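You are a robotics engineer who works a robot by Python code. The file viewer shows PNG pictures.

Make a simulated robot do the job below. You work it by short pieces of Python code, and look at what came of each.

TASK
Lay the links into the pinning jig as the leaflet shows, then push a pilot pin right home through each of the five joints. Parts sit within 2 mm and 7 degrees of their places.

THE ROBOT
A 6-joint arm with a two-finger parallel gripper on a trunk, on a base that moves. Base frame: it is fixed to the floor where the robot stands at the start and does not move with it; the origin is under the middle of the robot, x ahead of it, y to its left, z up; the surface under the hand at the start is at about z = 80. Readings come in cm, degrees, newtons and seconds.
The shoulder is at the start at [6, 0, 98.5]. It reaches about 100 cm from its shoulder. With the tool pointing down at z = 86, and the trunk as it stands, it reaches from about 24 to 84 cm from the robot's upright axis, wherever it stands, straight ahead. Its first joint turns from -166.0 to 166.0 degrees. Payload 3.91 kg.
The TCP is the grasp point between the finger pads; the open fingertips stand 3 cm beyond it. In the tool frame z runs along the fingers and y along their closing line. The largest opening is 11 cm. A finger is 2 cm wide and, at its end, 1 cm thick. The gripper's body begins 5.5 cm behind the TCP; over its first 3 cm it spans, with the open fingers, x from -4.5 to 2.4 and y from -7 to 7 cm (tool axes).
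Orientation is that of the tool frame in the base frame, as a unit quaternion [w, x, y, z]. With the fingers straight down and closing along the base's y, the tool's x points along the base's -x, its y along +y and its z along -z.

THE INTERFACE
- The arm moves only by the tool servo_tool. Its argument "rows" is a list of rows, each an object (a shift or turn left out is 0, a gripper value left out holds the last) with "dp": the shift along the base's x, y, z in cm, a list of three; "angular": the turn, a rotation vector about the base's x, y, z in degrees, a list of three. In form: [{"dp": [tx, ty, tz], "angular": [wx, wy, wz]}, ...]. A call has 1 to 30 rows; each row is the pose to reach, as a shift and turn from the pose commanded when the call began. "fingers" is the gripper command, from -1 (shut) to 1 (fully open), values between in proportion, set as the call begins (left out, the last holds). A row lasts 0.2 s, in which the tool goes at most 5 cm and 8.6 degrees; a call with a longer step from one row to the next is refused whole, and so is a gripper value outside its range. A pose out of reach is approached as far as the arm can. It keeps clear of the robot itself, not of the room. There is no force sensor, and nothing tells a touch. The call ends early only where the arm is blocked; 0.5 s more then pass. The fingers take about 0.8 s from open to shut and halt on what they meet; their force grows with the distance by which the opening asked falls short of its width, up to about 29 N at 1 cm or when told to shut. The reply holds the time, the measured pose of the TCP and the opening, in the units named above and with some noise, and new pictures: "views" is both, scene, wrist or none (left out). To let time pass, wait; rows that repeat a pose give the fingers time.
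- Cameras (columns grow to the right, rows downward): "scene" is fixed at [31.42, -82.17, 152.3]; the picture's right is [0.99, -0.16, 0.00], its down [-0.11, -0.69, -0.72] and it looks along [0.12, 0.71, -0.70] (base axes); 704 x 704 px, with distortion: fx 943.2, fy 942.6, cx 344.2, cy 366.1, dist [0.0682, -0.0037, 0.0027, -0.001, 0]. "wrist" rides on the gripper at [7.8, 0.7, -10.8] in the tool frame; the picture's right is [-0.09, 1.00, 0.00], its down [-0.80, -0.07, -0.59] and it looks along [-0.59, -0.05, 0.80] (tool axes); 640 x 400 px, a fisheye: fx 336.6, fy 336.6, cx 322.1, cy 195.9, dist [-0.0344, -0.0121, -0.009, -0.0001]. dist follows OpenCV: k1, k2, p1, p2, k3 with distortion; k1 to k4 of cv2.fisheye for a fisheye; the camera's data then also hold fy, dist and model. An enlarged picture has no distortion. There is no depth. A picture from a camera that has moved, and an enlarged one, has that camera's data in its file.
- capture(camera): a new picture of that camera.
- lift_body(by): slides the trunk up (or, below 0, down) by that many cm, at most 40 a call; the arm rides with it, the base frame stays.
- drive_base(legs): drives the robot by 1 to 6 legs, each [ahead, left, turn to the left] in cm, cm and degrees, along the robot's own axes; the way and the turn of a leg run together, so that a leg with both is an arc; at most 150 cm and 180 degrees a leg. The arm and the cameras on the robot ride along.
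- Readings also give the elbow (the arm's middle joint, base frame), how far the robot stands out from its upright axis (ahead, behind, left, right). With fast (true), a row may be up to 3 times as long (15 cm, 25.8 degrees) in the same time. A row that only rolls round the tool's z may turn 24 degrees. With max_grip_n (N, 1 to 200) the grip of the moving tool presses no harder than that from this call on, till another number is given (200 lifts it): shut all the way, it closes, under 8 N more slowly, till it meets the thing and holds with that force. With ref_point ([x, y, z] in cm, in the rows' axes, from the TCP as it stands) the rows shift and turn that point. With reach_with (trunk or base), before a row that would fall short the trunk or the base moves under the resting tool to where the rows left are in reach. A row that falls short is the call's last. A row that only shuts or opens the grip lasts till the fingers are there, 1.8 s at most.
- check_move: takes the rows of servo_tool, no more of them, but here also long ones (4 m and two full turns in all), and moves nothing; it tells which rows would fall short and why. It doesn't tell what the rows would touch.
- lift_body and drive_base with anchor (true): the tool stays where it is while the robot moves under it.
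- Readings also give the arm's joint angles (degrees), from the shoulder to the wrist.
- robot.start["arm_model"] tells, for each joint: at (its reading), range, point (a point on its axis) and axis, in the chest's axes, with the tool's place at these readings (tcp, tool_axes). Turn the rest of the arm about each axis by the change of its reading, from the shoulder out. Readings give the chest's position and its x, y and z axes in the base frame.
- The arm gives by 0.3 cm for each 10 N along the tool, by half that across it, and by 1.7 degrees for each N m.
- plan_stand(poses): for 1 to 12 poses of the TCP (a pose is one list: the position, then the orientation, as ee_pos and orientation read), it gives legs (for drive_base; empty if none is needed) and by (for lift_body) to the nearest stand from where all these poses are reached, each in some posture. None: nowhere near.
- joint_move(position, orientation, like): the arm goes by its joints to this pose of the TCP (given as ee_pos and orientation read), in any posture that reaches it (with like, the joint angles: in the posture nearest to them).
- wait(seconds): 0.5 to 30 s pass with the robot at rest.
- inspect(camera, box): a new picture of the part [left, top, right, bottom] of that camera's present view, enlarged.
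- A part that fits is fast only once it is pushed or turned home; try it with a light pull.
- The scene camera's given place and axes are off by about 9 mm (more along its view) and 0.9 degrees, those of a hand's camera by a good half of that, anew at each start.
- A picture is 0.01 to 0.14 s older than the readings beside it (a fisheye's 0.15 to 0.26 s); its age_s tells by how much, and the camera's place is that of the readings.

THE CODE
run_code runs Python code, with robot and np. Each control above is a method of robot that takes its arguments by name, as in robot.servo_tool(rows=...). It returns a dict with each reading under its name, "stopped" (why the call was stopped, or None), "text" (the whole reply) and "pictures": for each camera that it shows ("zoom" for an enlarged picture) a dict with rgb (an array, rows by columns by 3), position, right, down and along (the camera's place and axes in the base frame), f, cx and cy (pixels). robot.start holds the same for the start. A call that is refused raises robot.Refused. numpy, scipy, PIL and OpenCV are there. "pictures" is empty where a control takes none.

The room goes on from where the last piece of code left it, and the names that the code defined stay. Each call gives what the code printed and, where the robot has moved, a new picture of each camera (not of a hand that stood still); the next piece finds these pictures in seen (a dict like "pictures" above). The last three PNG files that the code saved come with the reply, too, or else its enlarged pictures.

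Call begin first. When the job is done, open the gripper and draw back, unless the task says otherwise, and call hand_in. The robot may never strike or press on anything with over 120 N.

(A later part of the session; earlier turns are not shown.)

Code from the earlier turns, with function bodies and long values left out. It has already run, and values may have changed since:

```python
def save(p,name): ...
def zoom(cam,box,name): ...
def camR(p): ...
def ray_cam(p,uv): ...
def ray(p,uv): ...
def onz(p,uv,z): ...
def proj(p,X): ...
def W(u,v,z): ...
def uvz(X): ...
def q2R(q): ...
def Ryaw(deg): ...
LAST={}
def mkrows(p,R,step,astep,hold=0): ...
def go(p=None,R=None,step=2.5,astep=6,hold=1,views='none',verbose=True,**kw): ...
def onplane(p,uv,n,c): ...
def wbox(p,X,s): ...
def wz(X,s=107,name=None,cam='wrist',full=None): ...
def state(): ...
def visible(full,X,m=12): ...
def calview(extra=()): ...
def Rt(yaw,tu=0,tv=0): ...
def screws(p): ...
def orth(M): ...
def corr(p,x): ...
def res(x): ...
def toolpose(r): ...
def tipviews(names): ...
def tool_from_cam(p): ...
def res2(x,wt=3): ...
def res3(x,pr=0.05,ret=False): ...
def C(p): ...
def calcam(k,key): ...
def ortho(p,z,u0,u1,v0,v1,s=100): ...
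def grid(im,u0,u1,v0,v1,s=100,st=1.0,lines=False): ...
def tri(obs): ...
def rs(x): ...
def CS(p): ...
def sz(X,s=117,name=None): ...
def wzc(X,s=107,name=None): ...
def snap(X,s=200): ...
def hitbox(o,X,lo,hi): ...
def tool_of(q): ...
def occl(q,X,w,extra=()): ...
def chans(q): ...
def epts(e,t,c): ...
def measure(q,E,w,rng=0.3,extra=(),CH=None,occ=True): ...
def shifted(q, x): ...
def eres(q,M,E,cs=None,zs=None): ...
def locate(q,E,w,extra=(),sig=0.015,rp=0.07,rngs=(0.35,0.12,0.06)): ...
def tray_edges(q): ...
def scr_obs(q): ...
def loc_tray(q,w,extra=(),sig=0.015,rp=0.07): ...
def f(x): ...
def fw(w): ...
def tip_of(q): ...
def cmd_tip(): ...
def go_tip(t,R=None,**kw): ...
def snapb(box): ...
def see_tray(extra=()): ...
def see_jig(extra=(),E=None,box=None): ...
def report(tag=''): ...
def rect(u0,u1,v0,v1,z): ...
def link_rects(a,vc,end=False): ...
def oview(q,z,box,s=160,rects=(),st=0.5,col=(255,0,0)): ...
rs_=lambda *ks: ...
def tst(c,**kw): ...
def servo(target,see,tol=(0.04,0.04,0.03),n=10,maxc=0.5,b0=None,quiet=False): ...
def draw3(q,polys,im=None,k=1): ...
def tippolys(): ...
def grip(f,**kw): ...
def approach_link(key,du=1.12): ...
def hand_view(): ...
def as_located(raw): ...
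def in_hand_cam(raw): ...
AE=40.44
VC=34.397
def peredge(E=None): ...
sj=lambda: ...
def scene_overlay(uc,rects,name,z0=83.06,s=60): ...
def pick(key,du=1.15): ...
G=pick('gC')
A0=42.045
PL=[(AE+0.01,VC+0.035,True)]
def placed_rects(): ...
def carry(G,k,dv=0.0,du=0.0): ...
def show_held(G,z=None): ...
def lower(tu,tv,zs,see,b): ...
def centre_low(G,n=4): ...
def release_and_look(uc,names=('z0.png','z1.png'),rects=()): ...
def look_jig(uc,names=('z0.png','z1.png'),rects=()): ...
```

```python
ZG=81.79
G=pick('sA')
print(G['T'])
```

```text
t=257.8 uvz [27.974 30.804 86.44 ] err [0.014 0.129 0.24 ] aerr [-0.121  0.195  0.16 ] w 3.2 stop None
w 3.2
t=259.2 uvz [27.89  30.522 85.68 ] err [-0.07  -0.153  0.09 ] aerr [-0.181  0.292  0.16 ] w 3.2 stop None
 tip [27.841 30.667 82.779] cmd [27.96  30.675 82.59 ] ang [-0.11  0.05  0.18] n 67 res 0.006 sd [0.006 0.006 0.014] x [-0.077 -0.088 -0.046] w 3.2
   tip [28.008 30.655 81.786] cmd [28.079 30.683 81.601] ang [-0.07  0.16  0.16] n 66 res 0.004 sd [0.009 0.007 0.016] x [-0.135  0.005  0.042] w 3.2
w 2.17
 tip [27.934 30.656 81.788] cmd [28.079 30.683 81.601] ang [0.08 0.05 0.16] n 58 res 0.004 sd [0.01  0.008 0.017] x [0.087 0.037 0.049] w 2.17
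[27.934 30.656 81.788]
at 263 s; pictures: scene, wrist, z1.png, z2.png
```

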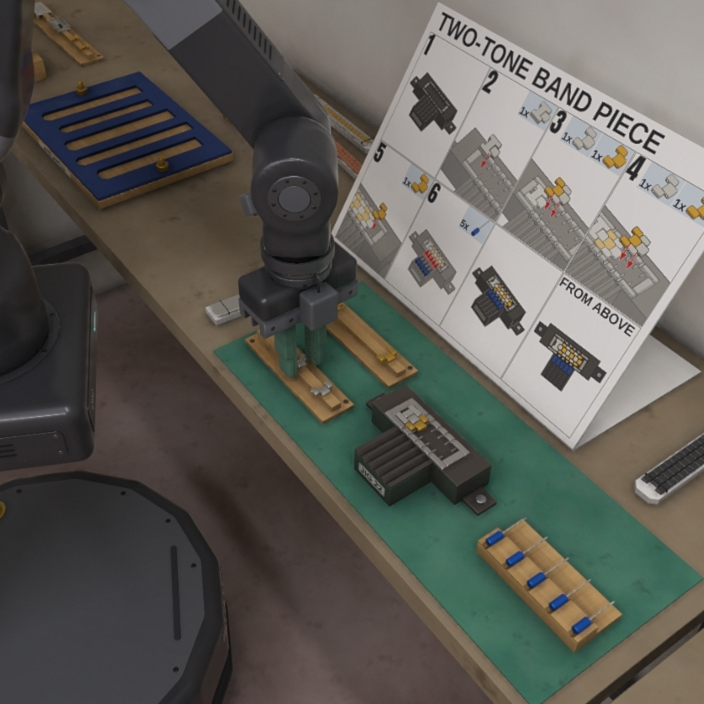

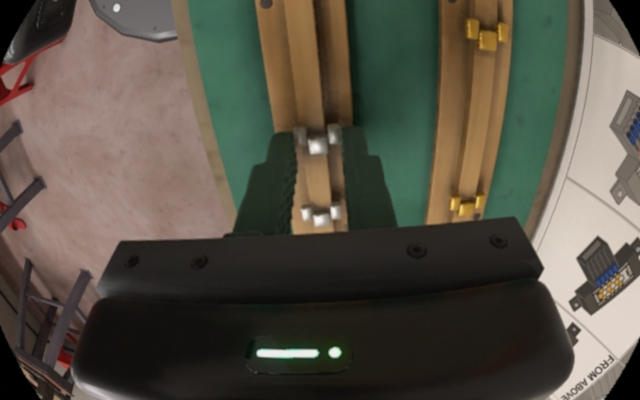

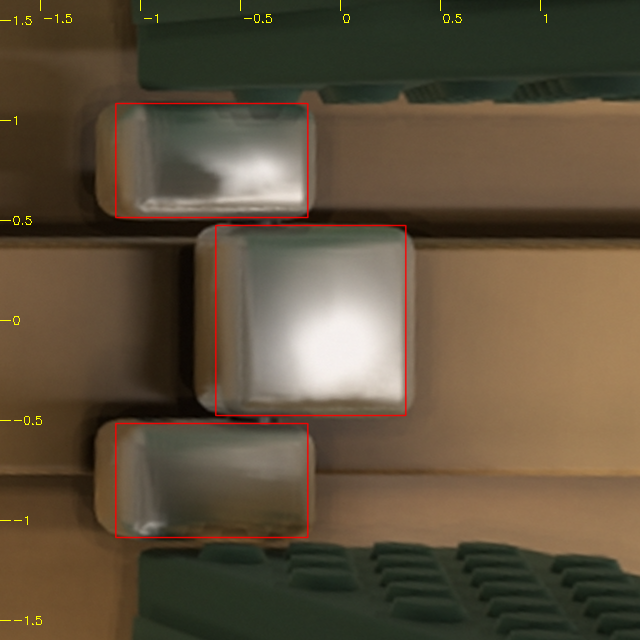

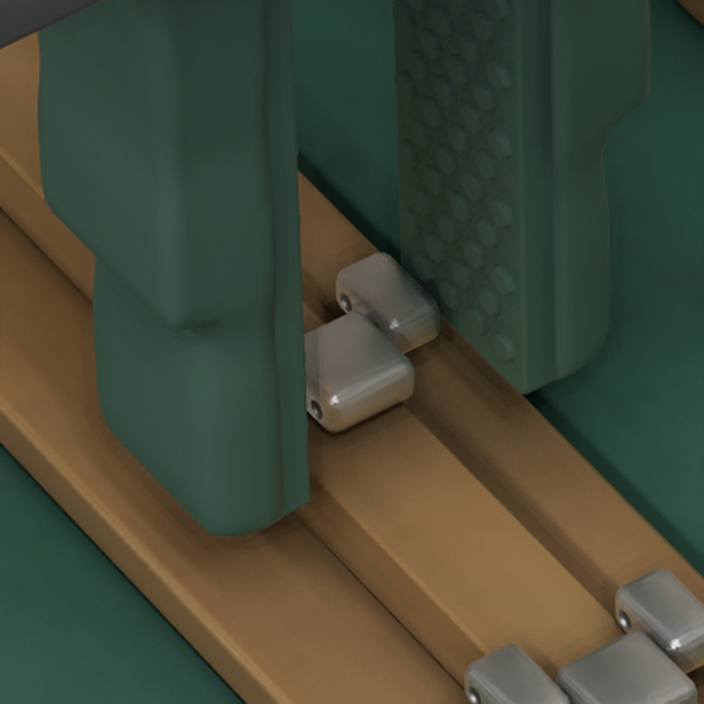

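```python
carry(G,1,dv=0.0,du=-0.01)
def descend(G):
    z0=G['zen']+0.2; zs=list(np.arange(z0-0.11,83.5,-0.1))+[83.46,83.38,83.3]
    ok=lower(G['tu']+0.015,G['tv'],zs,sj,LAST['bias'])
    if ok: centre_low(G)
    show_held(G); return ok
descend(G)
```

```text
tip [44.049 34.44  84.616] cmd [44.139 34.397 84.633] ang [-0.05  0.09  0.16] n 126 res 0.002 sd [0.009 0.007 0.018] x [ 0.061 -0.084 -0.039] w 2.17
   tip [44.084 34.323 84.075] cmd [44.228 34.354 84.05 ] ang [-0.02  0.07  0.25] n 123 res 0.002 sd [0.008 0.006 0.017] x [-0.037 -0.055 -0.052] w 2.17
   tip [44.189 34.385 83.983] cmd [44.26  34.397 84.026] ang [-0.05  0.01  0.19] n 125 res 0.002 sd [0.008 0.006 0.017] x [-0.037  0.026 -0.043] w 2.17
   tip [44.092 34.343 84.094] cmd [44.237 34.403 84.048] ang [-0.04  0.07  0.2 ] n 123 res 0.002 sd [0.008 0.006 0.017] x [ 0.007 -0.06   0.036] w 2.17
   tip [44.194 34.4   84.013] cmd [44.255 34.424 84.024] ang [0.05 0.09 0.19] n 125 res 0.002 sd [0.008 0.007 0.017] x [-0.05  -0.041 -0.03 ] w 2.17
   tip [44.154 34.438 84.021] cmd [44.235 34.423 84.032] ang [0.05 0.09 0.2 ] n 124 res 0.002 sd [0.008 0.007 0.017] x [-0.049 -0.035 -0.032] w 2.17
   tip [44.059 34.401 84.026] cmd [44.23  34.409 84.036] ang [-0.08  0.16  0.21] n 123 res 0.003 sd [0.008 0.007 0.017] x [-0.007 -0.026  0.041] w 2.17
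   tip [44.161 34.458 84.029] cmd [44.256 34.408 84.038] ang [-0.03  0.07  0.24] n 125 res 0.002 sd [0.008 0.007 0.017] x [-0.041 -0.028  0.002] w 2.17
   tip [44.068 34.413 84.04 ] cmd [44.249 34.388 84.039] ang [-0.03  0.08  0.19] n 122 res 0.002 sd [0.008 0.007 0.017] x [ 0.037 -0.026 -0.065] w 2.17
  not met tip [44.068 34.413 84.04 ] cmd [44.249 34.388 84.039] ang [-0.03  0.08  0.19] n 122 res 0.002 sd [0.008 0.007 0.017] x [ 0.037 -0.026 -0.065] w 2.17
  z83.92 tip [44.171 34.474 83.954] cmd [44.286 34.383 83.927] ang [-0.02  0.12  0.18] n 126 res 0.002 sd [0.008 0.007 0.017] x [0.041 0.11  0.014] w 2.17
  z83.82 tip [44.156 34.37  83.861] cmd [44.276 34.338 83.827] ang [-0.03  0.11  0.15] n 123 res 0.002 sd [0.008 0.006 0.017] x [ 0.039 -0.027  0.04 ] w 2.17
  z83.72 tip [44.199 34.354 83.765] cmd [44.275 34.351 83.727] ang [-0.04  0.04  0.21] n 124 res 0.002 sd [0.008 0.006 0.016] x [ 0.058 -0.036  0.074] w 2.17
  z83.62 tip [44.157 34.39  83.678] cmd [44.257 34.367 83.627] ang [0.02 0.07 0.22] n 124 res 0.002 sd [0.008 0.006 0.016] x [ 0.111 -0.039 -0.06 ] w 2.17
  z83.52 tip [44.135 34.415 83.533] cmd [44.256 34.37  83.527] ang [-0.03  0.12  0.19] n 125 res 0.003 sd [0.008 0.006 0.016] x [-0.    -0.003  0.053] w 2.17
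  z83.46 tip [44.18  34.361 83.485] cmd [44.262 34.364 83.464] ang [0.13 0.01 0.19] n 124 res 0.003 sd [0.008 0.006 0.016] x [ 0.103 -0.06   0.091] w 2.17
  z83.38 tip [44.175 34.357 83.486] cmd [44.253 34.375 83.384] ang [0.17 0.01 0.15] n 123 res 0.002 sd [0.008 0.006 0.016] x [ 0.104 -0.06   0.083] w 2.17
on the walls
at 285 s; pictures: scene, wrist, z1.png, z0.png
```

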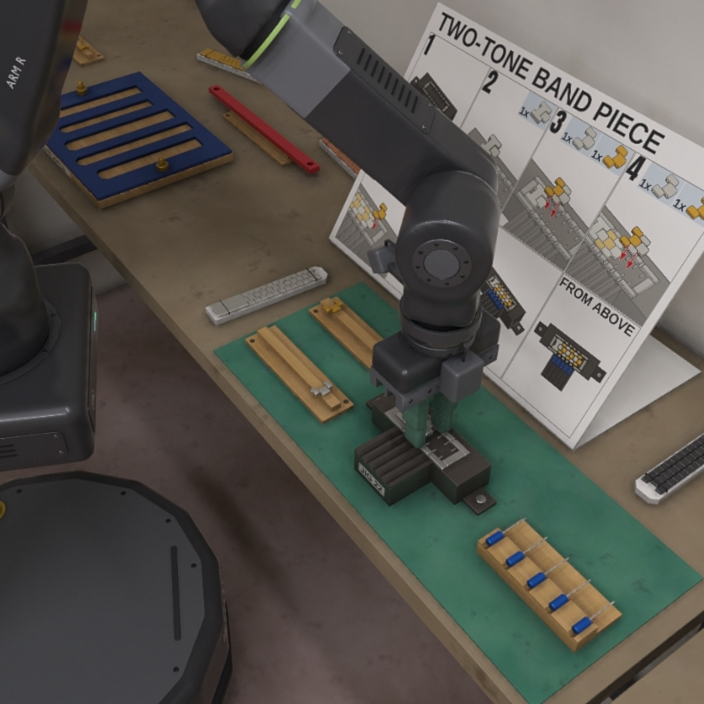

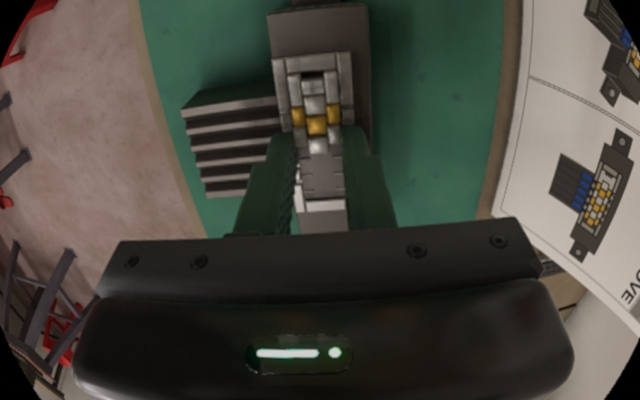

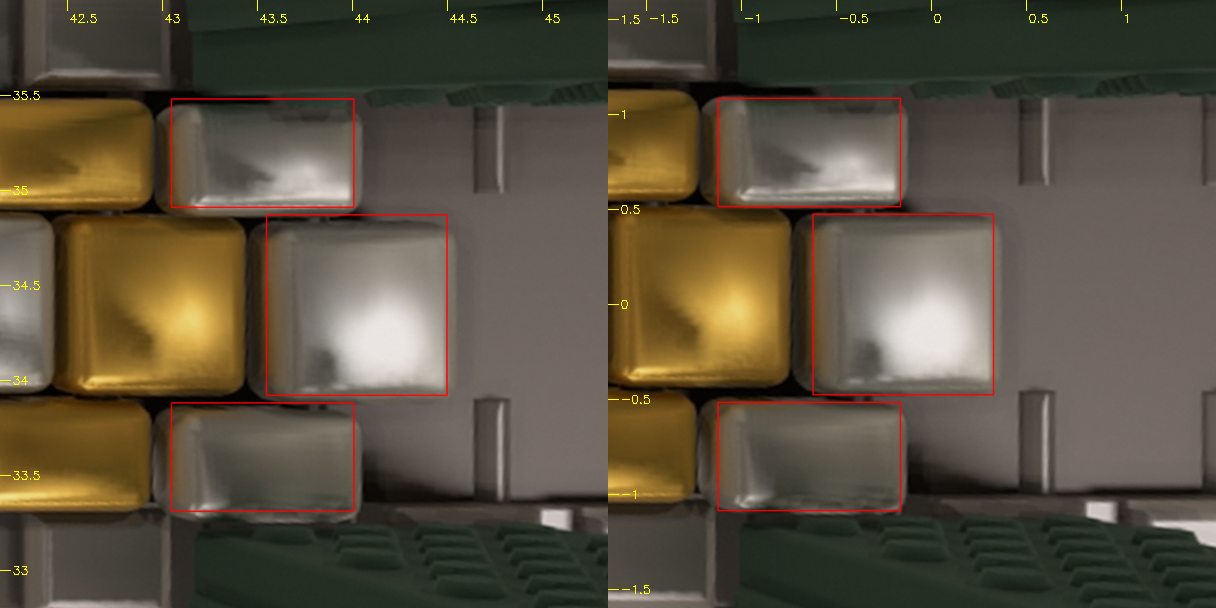

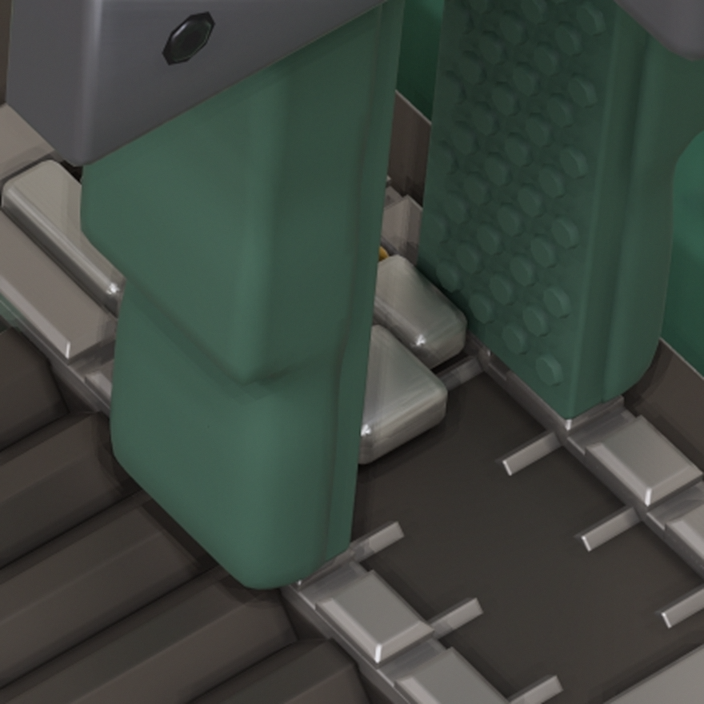

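```python
release_and_look(G['tu'],rects=link_rects(A0+1,VC))
```

```text
w 2.85
 tip [44.33  34.394 86.211] cmd [44.439 34.397 86.3  ] ang [-0.15  0.2   0.21] n 166 res 0.003 sd [0.008 0.006 0.018] x [-0.017 -0.04   0.08 ] w 6.99
at 290 s; pictures: scene, wrist, z0.png, z1.png
```

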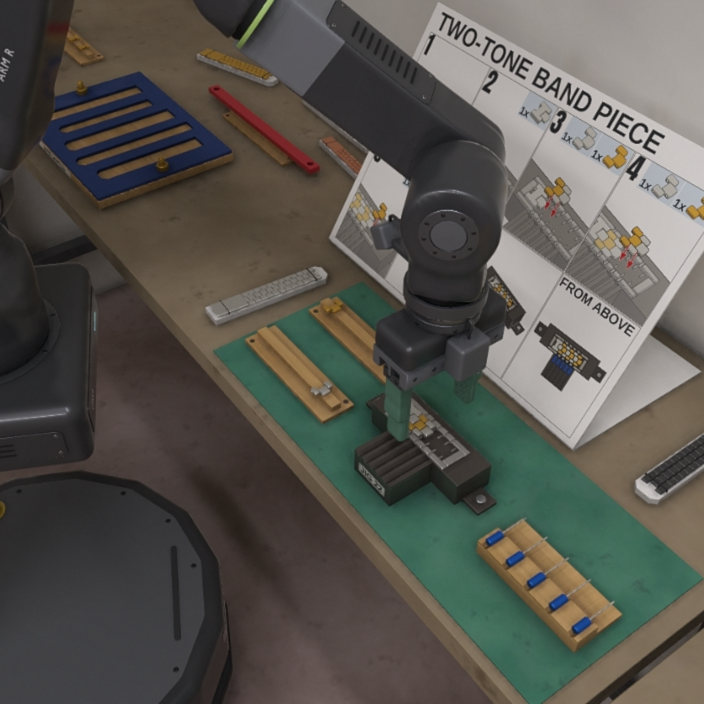

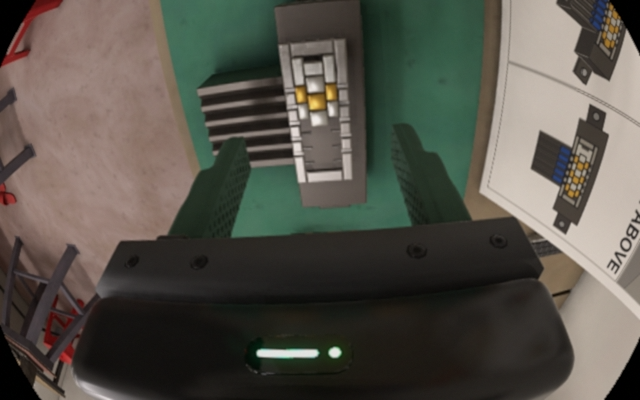

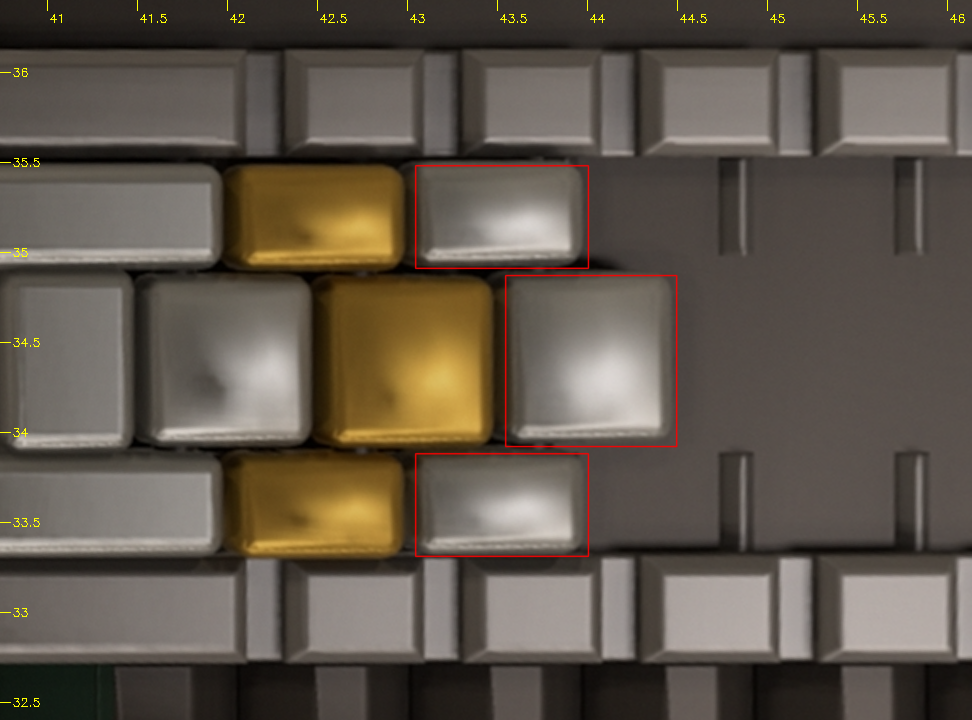

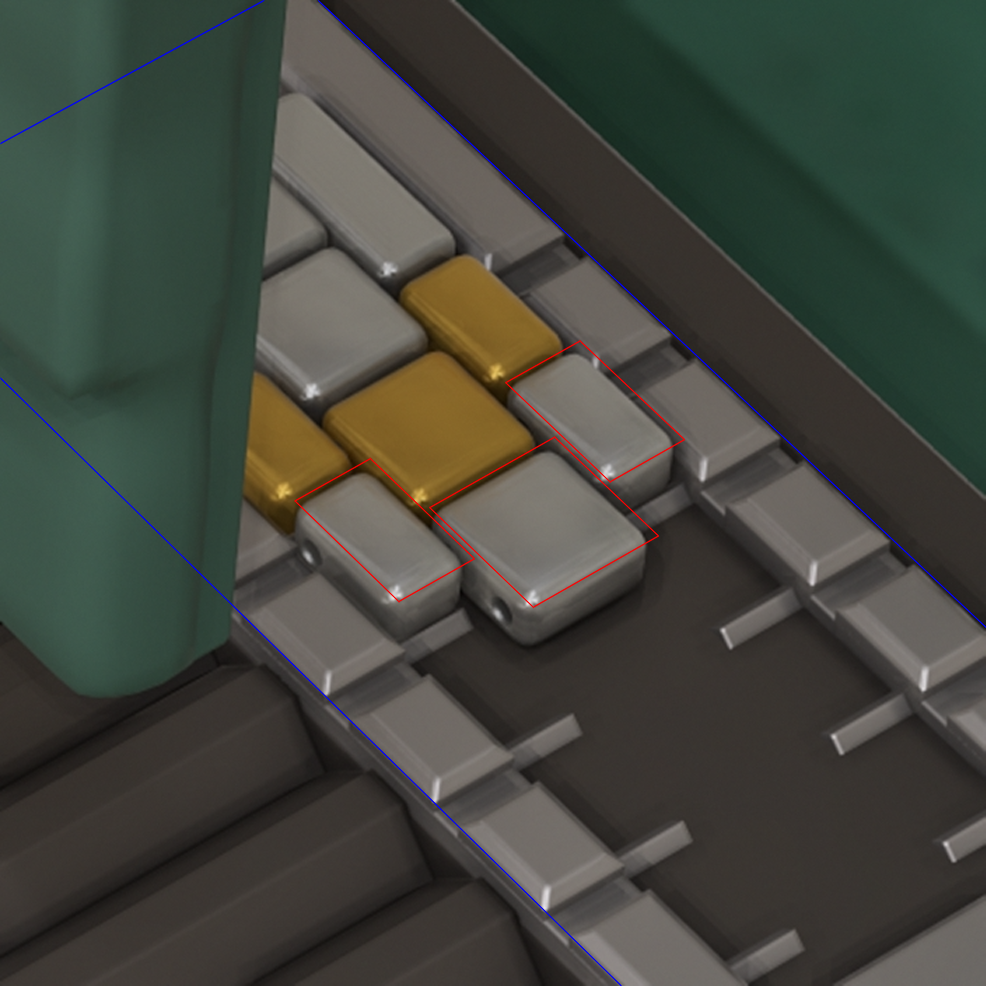

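```python
G=pick('gB'); print(G['T'])
```

```text
t=293.7 uvz [32.486 38.813 86.27 ] err [-0.194 -0.122  0.07 ] aerr [-0.181  0.292  0.002] w 3.19 stop None
w 3.19
t=295.1 uvz [32.624 39.002 85.64 ] err [-0.056  0.067  0.05 ] aerr [-0.181  0.292  0.002] w 3.19 stop None
 tip [32.553 38.989 82.642] cmd [32.68  38.935 82.59 ] ang [-0.24  0.33  0.14] n 81 res 0.005 sd [0.014 0.006 0.016] x [ 0.033 -0.01   0.052] w 3.19
   tip [32.588 38.859 81.747] cmd [32.807 38.881 81.738] ang [-0.25  0.27  0.2 ] n 77 res 0.004 sd [0.014 0.006 0.016] x [ 0.117 -0.126  0.101] w 3.19
   tip [32.696 38.975 81.79 ] cmd [32.861 38.926 81.763] ang [-0.3   0.27  0.19] n 77 res 0.004 sd [0.013 0.006 0.016] x [-0.192 -0.012 -0.05 ] w 3.19
w 2.17
 tip [32.711 38.937 81.762] cmd [32.861 38.926 81.763] ang [-0.09  0.1   0.18] n 74 res 0.003 sd [0.014 0.006 0.016] x [-0.017  0.039 -0.047] w 2.17
[32.711 38.937 81.762]
at 300 s; pictures: scene, wrist, z1.png, z2.png
```

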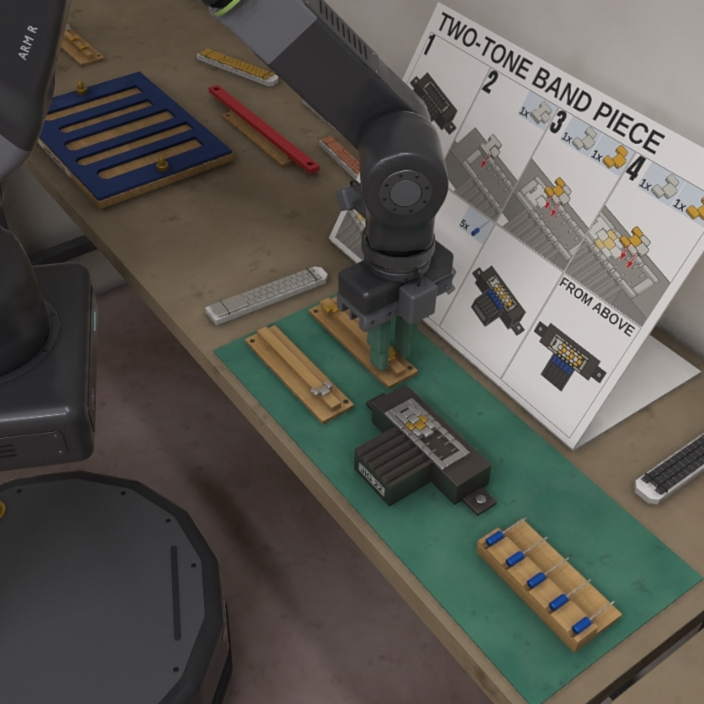

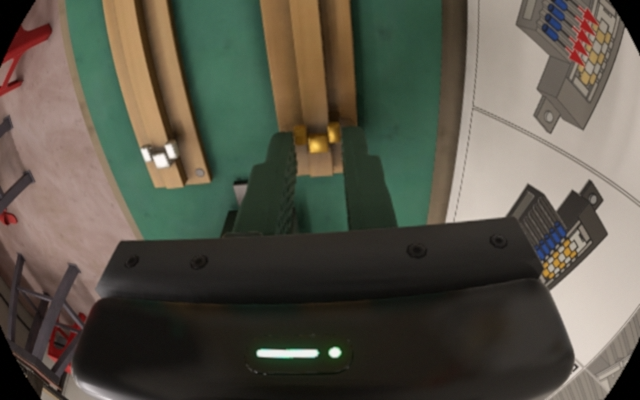

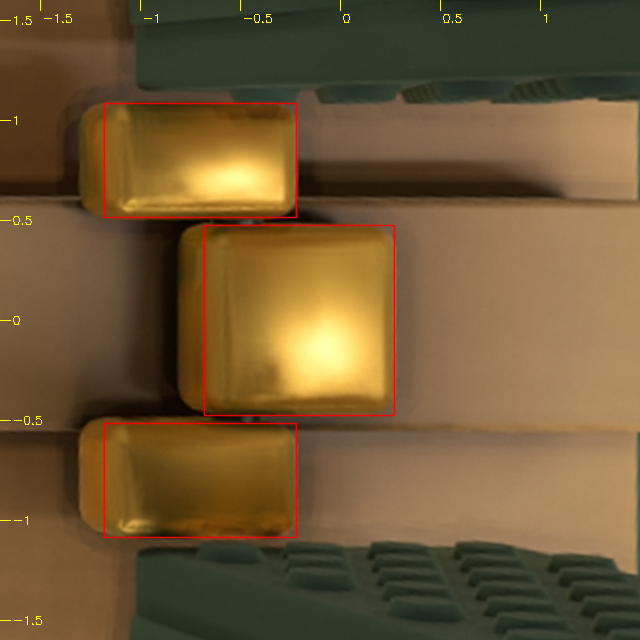

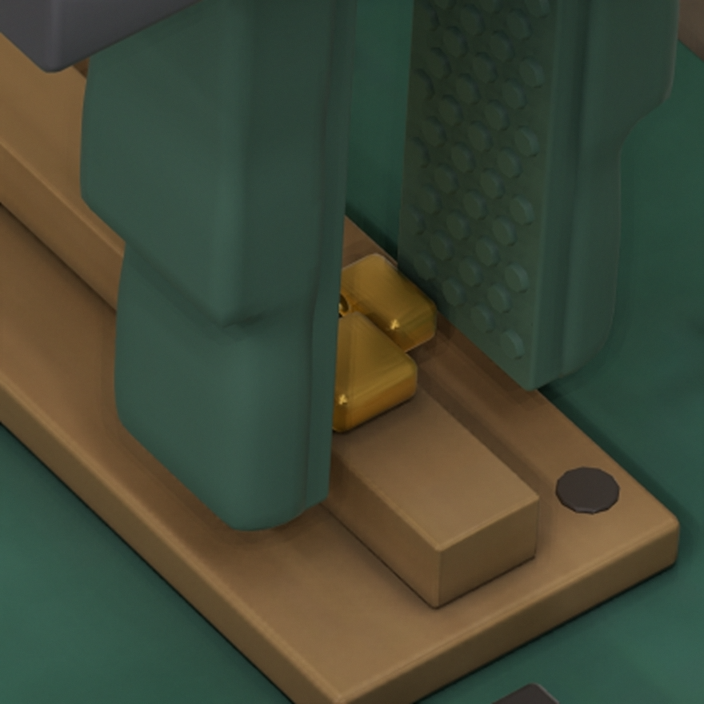

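```python
carry(G,2,dv=0.0,du=0.015); descend(G)
```

```text
tip [45.128 34.39  84.697] cmd [45.221 34.397 84.607] ang [0.07 0.08 0.13] n 143 res 0.002 sd [0.009 0.007 0.018] x [ 0.034 -0.025 -0.016] w 2.17
   tip [45.19  34.377 83.952] cmd [45.314 34.404 83.917] ang [0.01 0.15 0.13] n 141 res 0.002 sd [0.008 0.007 0.018] x [0.04  0.011 0.027] w 2.17
  z83.90 tip [45.207 34.489 83.87 ] cmd [45.347 34.415 83.84 ] ang [0.03 0.09 0.16] n 141 res 0.002 sd [0.009 0.007 0.017] x [ 0.074  0.042 -0.023] w 2.17
  z83.80 tip [45.198 34.388 83.77 ] cmd [45.364 34.361 83.74 ] ang [-0.    0.09  0.17] n 142 res 0.002 sd [0.008 0.006 0.017] x [0.01  0.041 0.016] w 2.17
  z83.70 tip [45.24  34.349 83.696] cmd [45.381 34.365 83.64 ] ang [0.06 0.16 0.15] n 141 res 0.002 sd [0.008 0.006 0.017] x [0.017 0.017 0.043] w 2.17
  z83.60 tip [45.254 34.463 83.601] cmd [45.38  34.384 83.54 ] ang [0.03 0.15 0.2 ] n 142 res 0.002 sd [0.008 0.007 0.017] x [-0.048  0.    -0.033] w 2.17
  z83.46 tip [45.189 34.441 83.487] cmd [45.373 34.36  83.403] ang [0.05 0.08 0.21] n 142 res 0.002 sd [0.009 0.007 0.017] x [0.131 0.001 0.093] w 2.17
  z83.38 tip [45.18  34.428 83.486] cmd [45.389 34.345 83.323] ang [-0.    0.12  0.18] n 141 res 0.002 sd [0.009 0.006 0.017] x [ 0.126 -0.005  0.087] w 2.17
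on the walls
  centre tip [45.185 34.422 83.488] cmd [45.414 34.33  83.413] ang [0.01 0.19 0.16] n 141 res 0.002 sd [0.009 0.006 0.017] x [ 0.126 -0.01   0.088] w 2.17
  centre tip [45.194 34.413 83.486] cmd [45.437 34.317 83.413] ang [0.02 0.12 0.1 ] n 141 res 0.002 sd [0.009 0.007 0.017] x [-0.057  0.108 -0.013] w 2.17
at 315 s; pictures: scene, wrist, z1.png, z0.png
```

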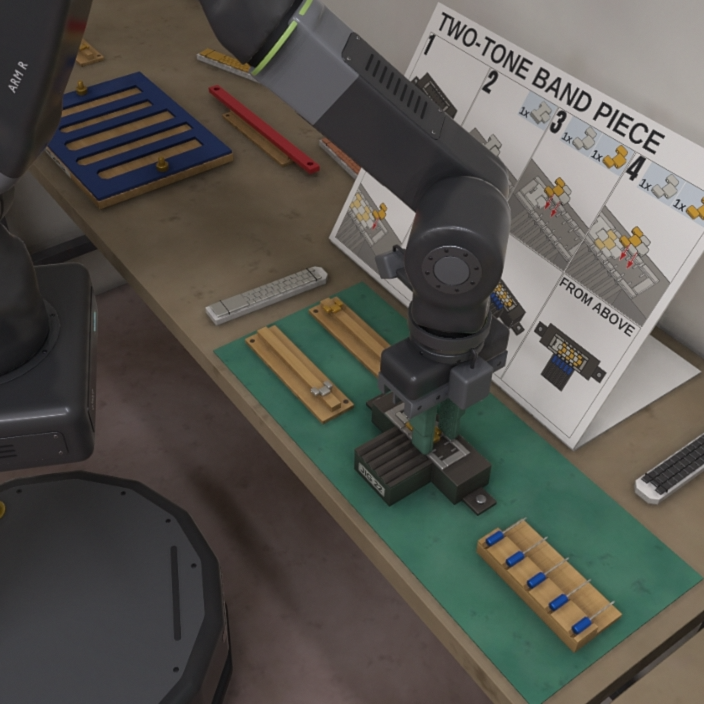

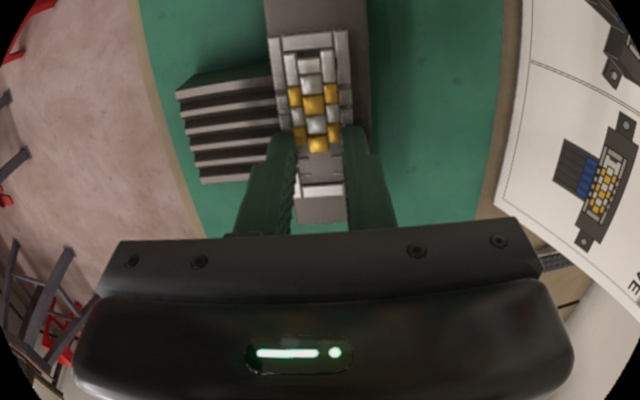

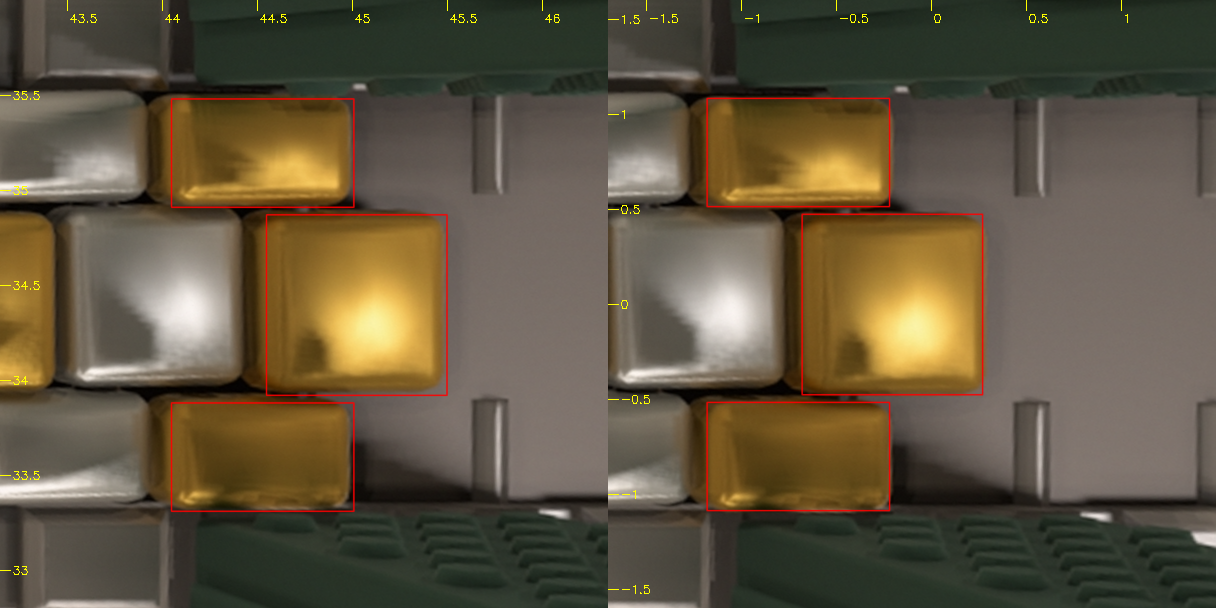

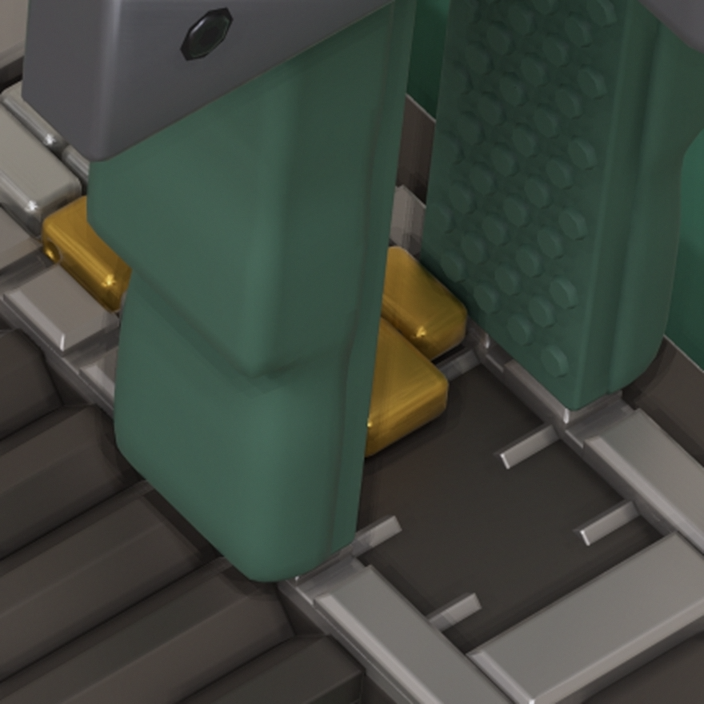

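```python
release_and_look(G['tu'],rects=link_rects(A0+2,VC))
```

```text
w 2.87
 tip [45.393 34.459 86.392] cmd [45.521 34.397 86.3  ] ang [-0.21  0.25  0.11] n 173 res 0.003 sd [0.009 0.006 0.019] x [ 0.104  0.005 -0.063] w 6.97
at 321 s; pictures: scene, wrist, z0.png, z1.png
```

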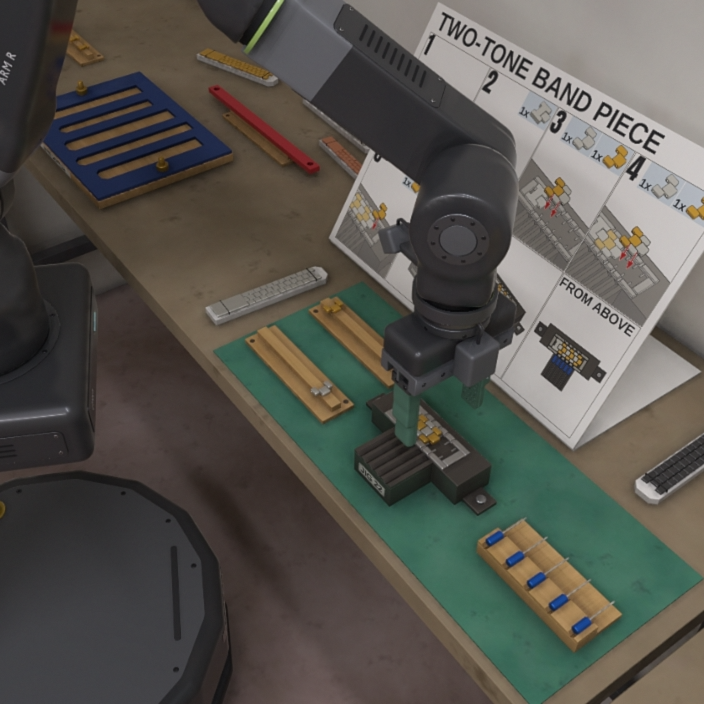

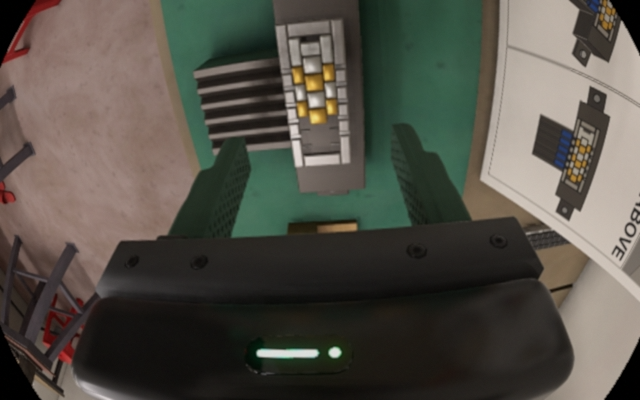

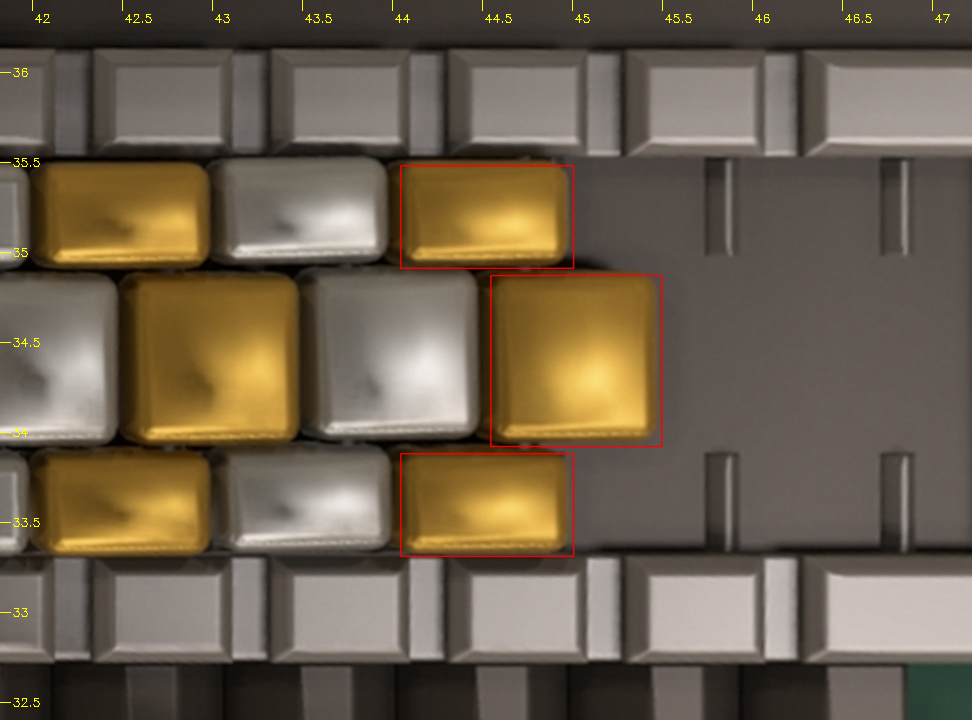

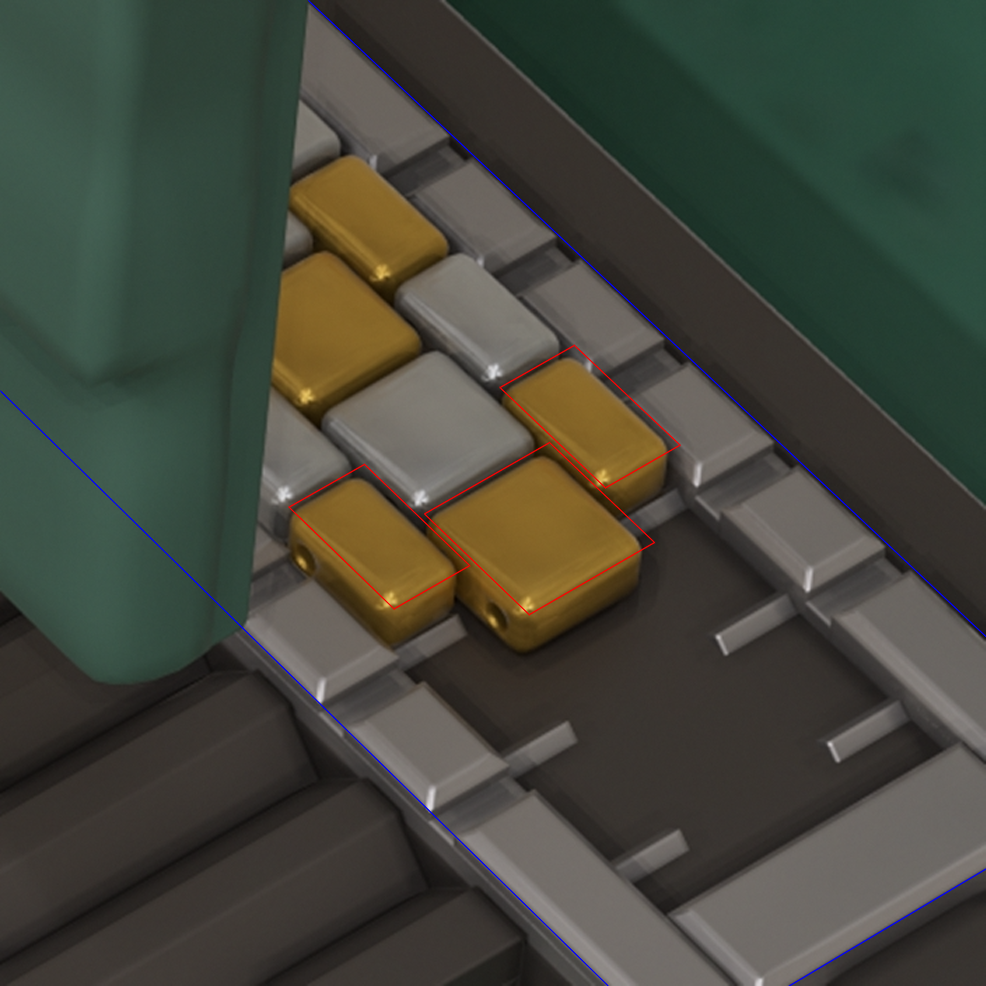

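```python
G=pick('sB'); print(G['T'])
```

```text
t=324.2 uvz [32.551 30.173 86.27 ] err [-0.149 -0.267  0.07 ] aerr [-0.047  0.51   0.002] w 3.17 stop None
w 3.17
t=325.8 uvz [32.564 30.312 85.63 ] err [-0.136 -0.128  0.04 ] aerr [-0.047  0.51   0.002] w 3.17 stop None
 tip [32.452 30.338 82.625] cmd [32.7  30.44 82.59] ang [-0.02  0.21  0.17] n 69 res 0.006 sd [0.015 0.007 0.016] x [-0.082 -0.052  0.053] w 3.17
   tip [32.72  30.601 81.806] cmd [32.948 30.542 81.755] ang [-0.08  0.3   0.15] n 62 res 0.007 sd [0.014 0.007 0.016] x [0.01  0.023 0.099] w 3.17
   tip [32.723 30.563 81.85 ] cmd [32.936 30.447 81.745] ang [-0.08  0.3   0.15] n 62 res 0.006 sd [0.015 0.007 0.016] x [0.01  0.02  0.093] w 3.17
   tip [32.826 30.464 81.762] cmd [32.926 30.391 81.718] ang [-0.07  0.25  0.2 ] n 63 res 0.007 sd [0.015 0.007 0.016] x [-0.05  -0.062  0.053] w 3.17
   tip [32.69  30.406 81.816] cmd [32.876 30.382 81.729] ang [-0.13  0.25  0.2 ] n 65 res 0.008 sd [0.015 0.007 0.016] x [-0.068 -0.006 -0.013] w 3.17
w 2.19
 tip [32.704 30.387 81.851] cmd [32.876 30.382 81.729] ang [0.11 0.18 0.18] n 62 res 0.009 sd [0.016 0.007 0.016] x [-0.069 -0.081  0.059] w 2.19
[32.704 30.387 81.851]
at 333 s; pictures: scene, wrist, z1.png, z2.png
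```

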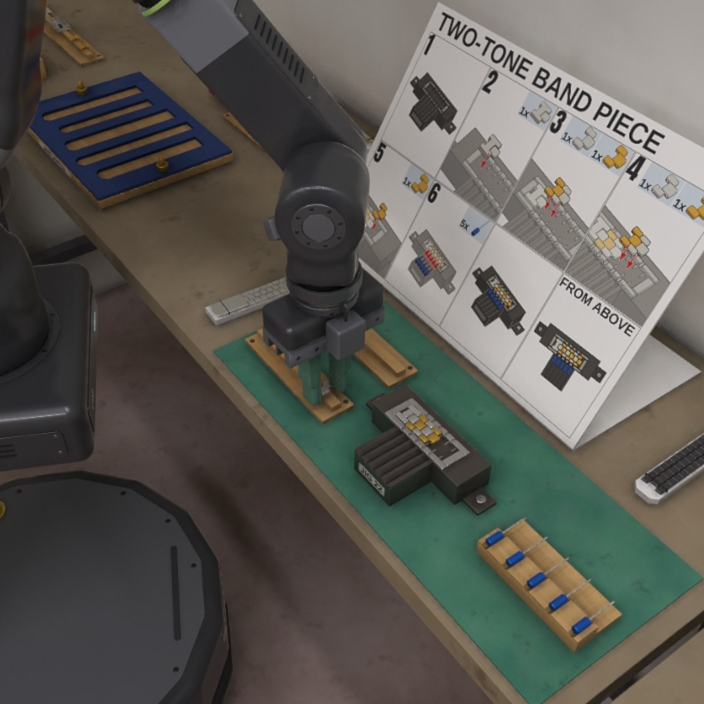

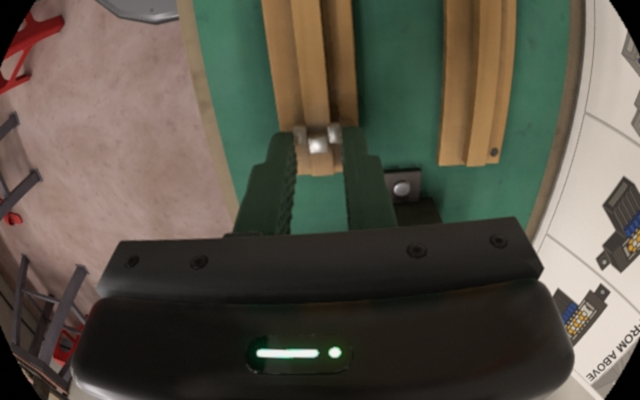

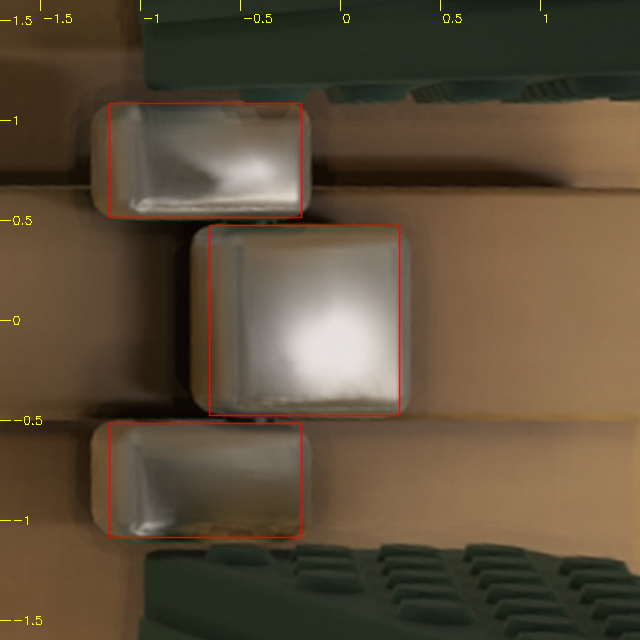

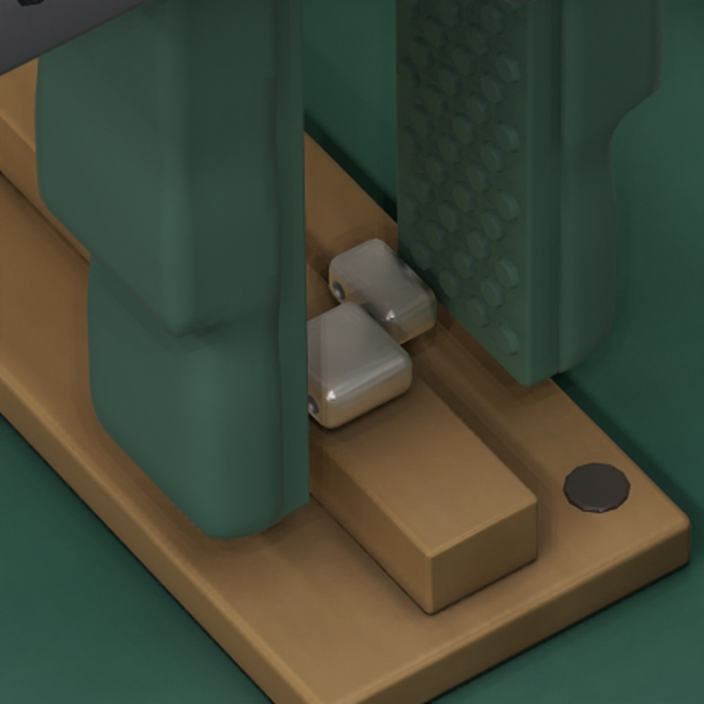

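```python
carry(G,3,dv=0.005,du=-0.02); descend(G)
```

```text
tip [46.201 34.4   84.606] cmd [46.159 34.402 84.696] ang [-0.14  0.05  0.18] n 154 res 0.004 sd [0.008 0.007 0.018] x [ 0.101 -0.005  0.085] w 2.19
   tip [46.053 34.38  84.217] cmd [46.118 34.404 84.186] ang [-0.14 -0.1   0.13] n 154 res 0.003 sd [0.008 0.007 0.018] x [-0.015  0.029 -0.043] w 2.19
   tip [46.154 34.427 84.232] cmd [46.18  34.417 84.115] ang [-0.11 -0.07  0.17] n 157 res 0.003 sd [0.008 0.007 0.017] x [-0.087 -0.139  0.015] w 2.19
   tip [46.138 34.309 84.133] cmd [46.183 34.405 84.053] ang [-0.23 -0.05  0.11] n 153 res 0.003 sd [0.008 0.007 0.018] x [ 0.114 -0.019  0.018] w 2.19
   tip [46.126 34.451 84.062] cmd [46.191 34.442 84.038] ang [-0.1  -0.05  0.14] n 154 res 0.003 sd [0.008 0.007 0.017] x [ 0.053 -0.079  0.029] w 2.19
   tip [46.149 34.41  83.975] cmd [46.203 34.424 84.051] ang [-0.22 -0.09  0.17] n 154 res 0.003 sd [0.008 0.007 0.017] x [ 0.113 -0.088 -0.006] w 2.19
   tip [46.15  34.41  83.973] cmd [46.206 34.421 84.092] ang [-0.22 -0.09  0.17] n 154 res 0.003 sd [0.008 0.007 0.017] x [ 0.114 -0.088 -0.008] w 2.19
   tip [46.108 34.432 84.092] cmd [46.209 34.419 84.132] ang [-0.15 -0.15  0.17] n 154 res 0.003 sd [0.008 0.007 0.017] x [-0.001 -0.134  0.043] w 2.19
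   tip [46.158 34.391 84.104] cmd [46.225 34.409 84.133] ang [-0.14 -0.03  0.12] n 154 res 0.003 sd [0.008 0.007 0.018] x [-0.035  0.092  0.004] w 2.19
  z83.99 tip [46.172 34.499 83.922] cmd [46.241 34.412 84.021] ang [-0.12 -0.05  0.16] n 155 res 0.003 sd [0.008 0.007 0.017] x [0.026 0.026 0.129] w 2.19
  z83.89 tip [46.106 34.391 83.835] cmd [46.242 34.356 83.921] ang [-0.21 -0.1   0.09] n 154 res 0.003 sd [0.008 0.007 0.017] x [-0.042 -0.008 -0.036] w 2.19
  z83.79 tip [46.206 34.434 83.857] cmd [46.274 34.361 83.821] ang [-0.08 -0.15  0.13] n 154 res 0.003 sd [0.008 0.007 0.017] x [0.046 0.022 0.141] w 2.19
  z83.69 tip [46.204 34.434 83.858] cmd [46.261 34.348 83.721] ang [-0.08 -0.15  0.12] n 154 res 0.003 sd [0.008 0.007 0.017] x [0.044 0.022 0.131] w 2.19
  z83.59 tip [46.231 34.412 83.727] cmd [46.25  34.336 83.621] ang [-0.12 -0.13  0.13] n 155 res 0.003 sd [0.008 0.007 0.017] x [0.083 0.003 0.023] w 2.19
  z83.46 tip [46.171 34.361 83.506] cmd [46.231 34.333 83.495] ang [-0.07 -0.11  0.15] n 154 res 0.003 sd [0.008 0.007 0.017] x [-0.04   0.115  0.014] w 2.19
  z83.38 tip [46.159 34.367 83.488] cmd [46.232 34.346 83.415] ang [-0.12 -0.12  0.14] n 154 res 0.003 sd [0.008 0.007 0.017] x [-0.04   0.115  0.015] w 2.19
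on the walls
at 356 s; pictures: scene, wrist, z1.png, z0.png
```

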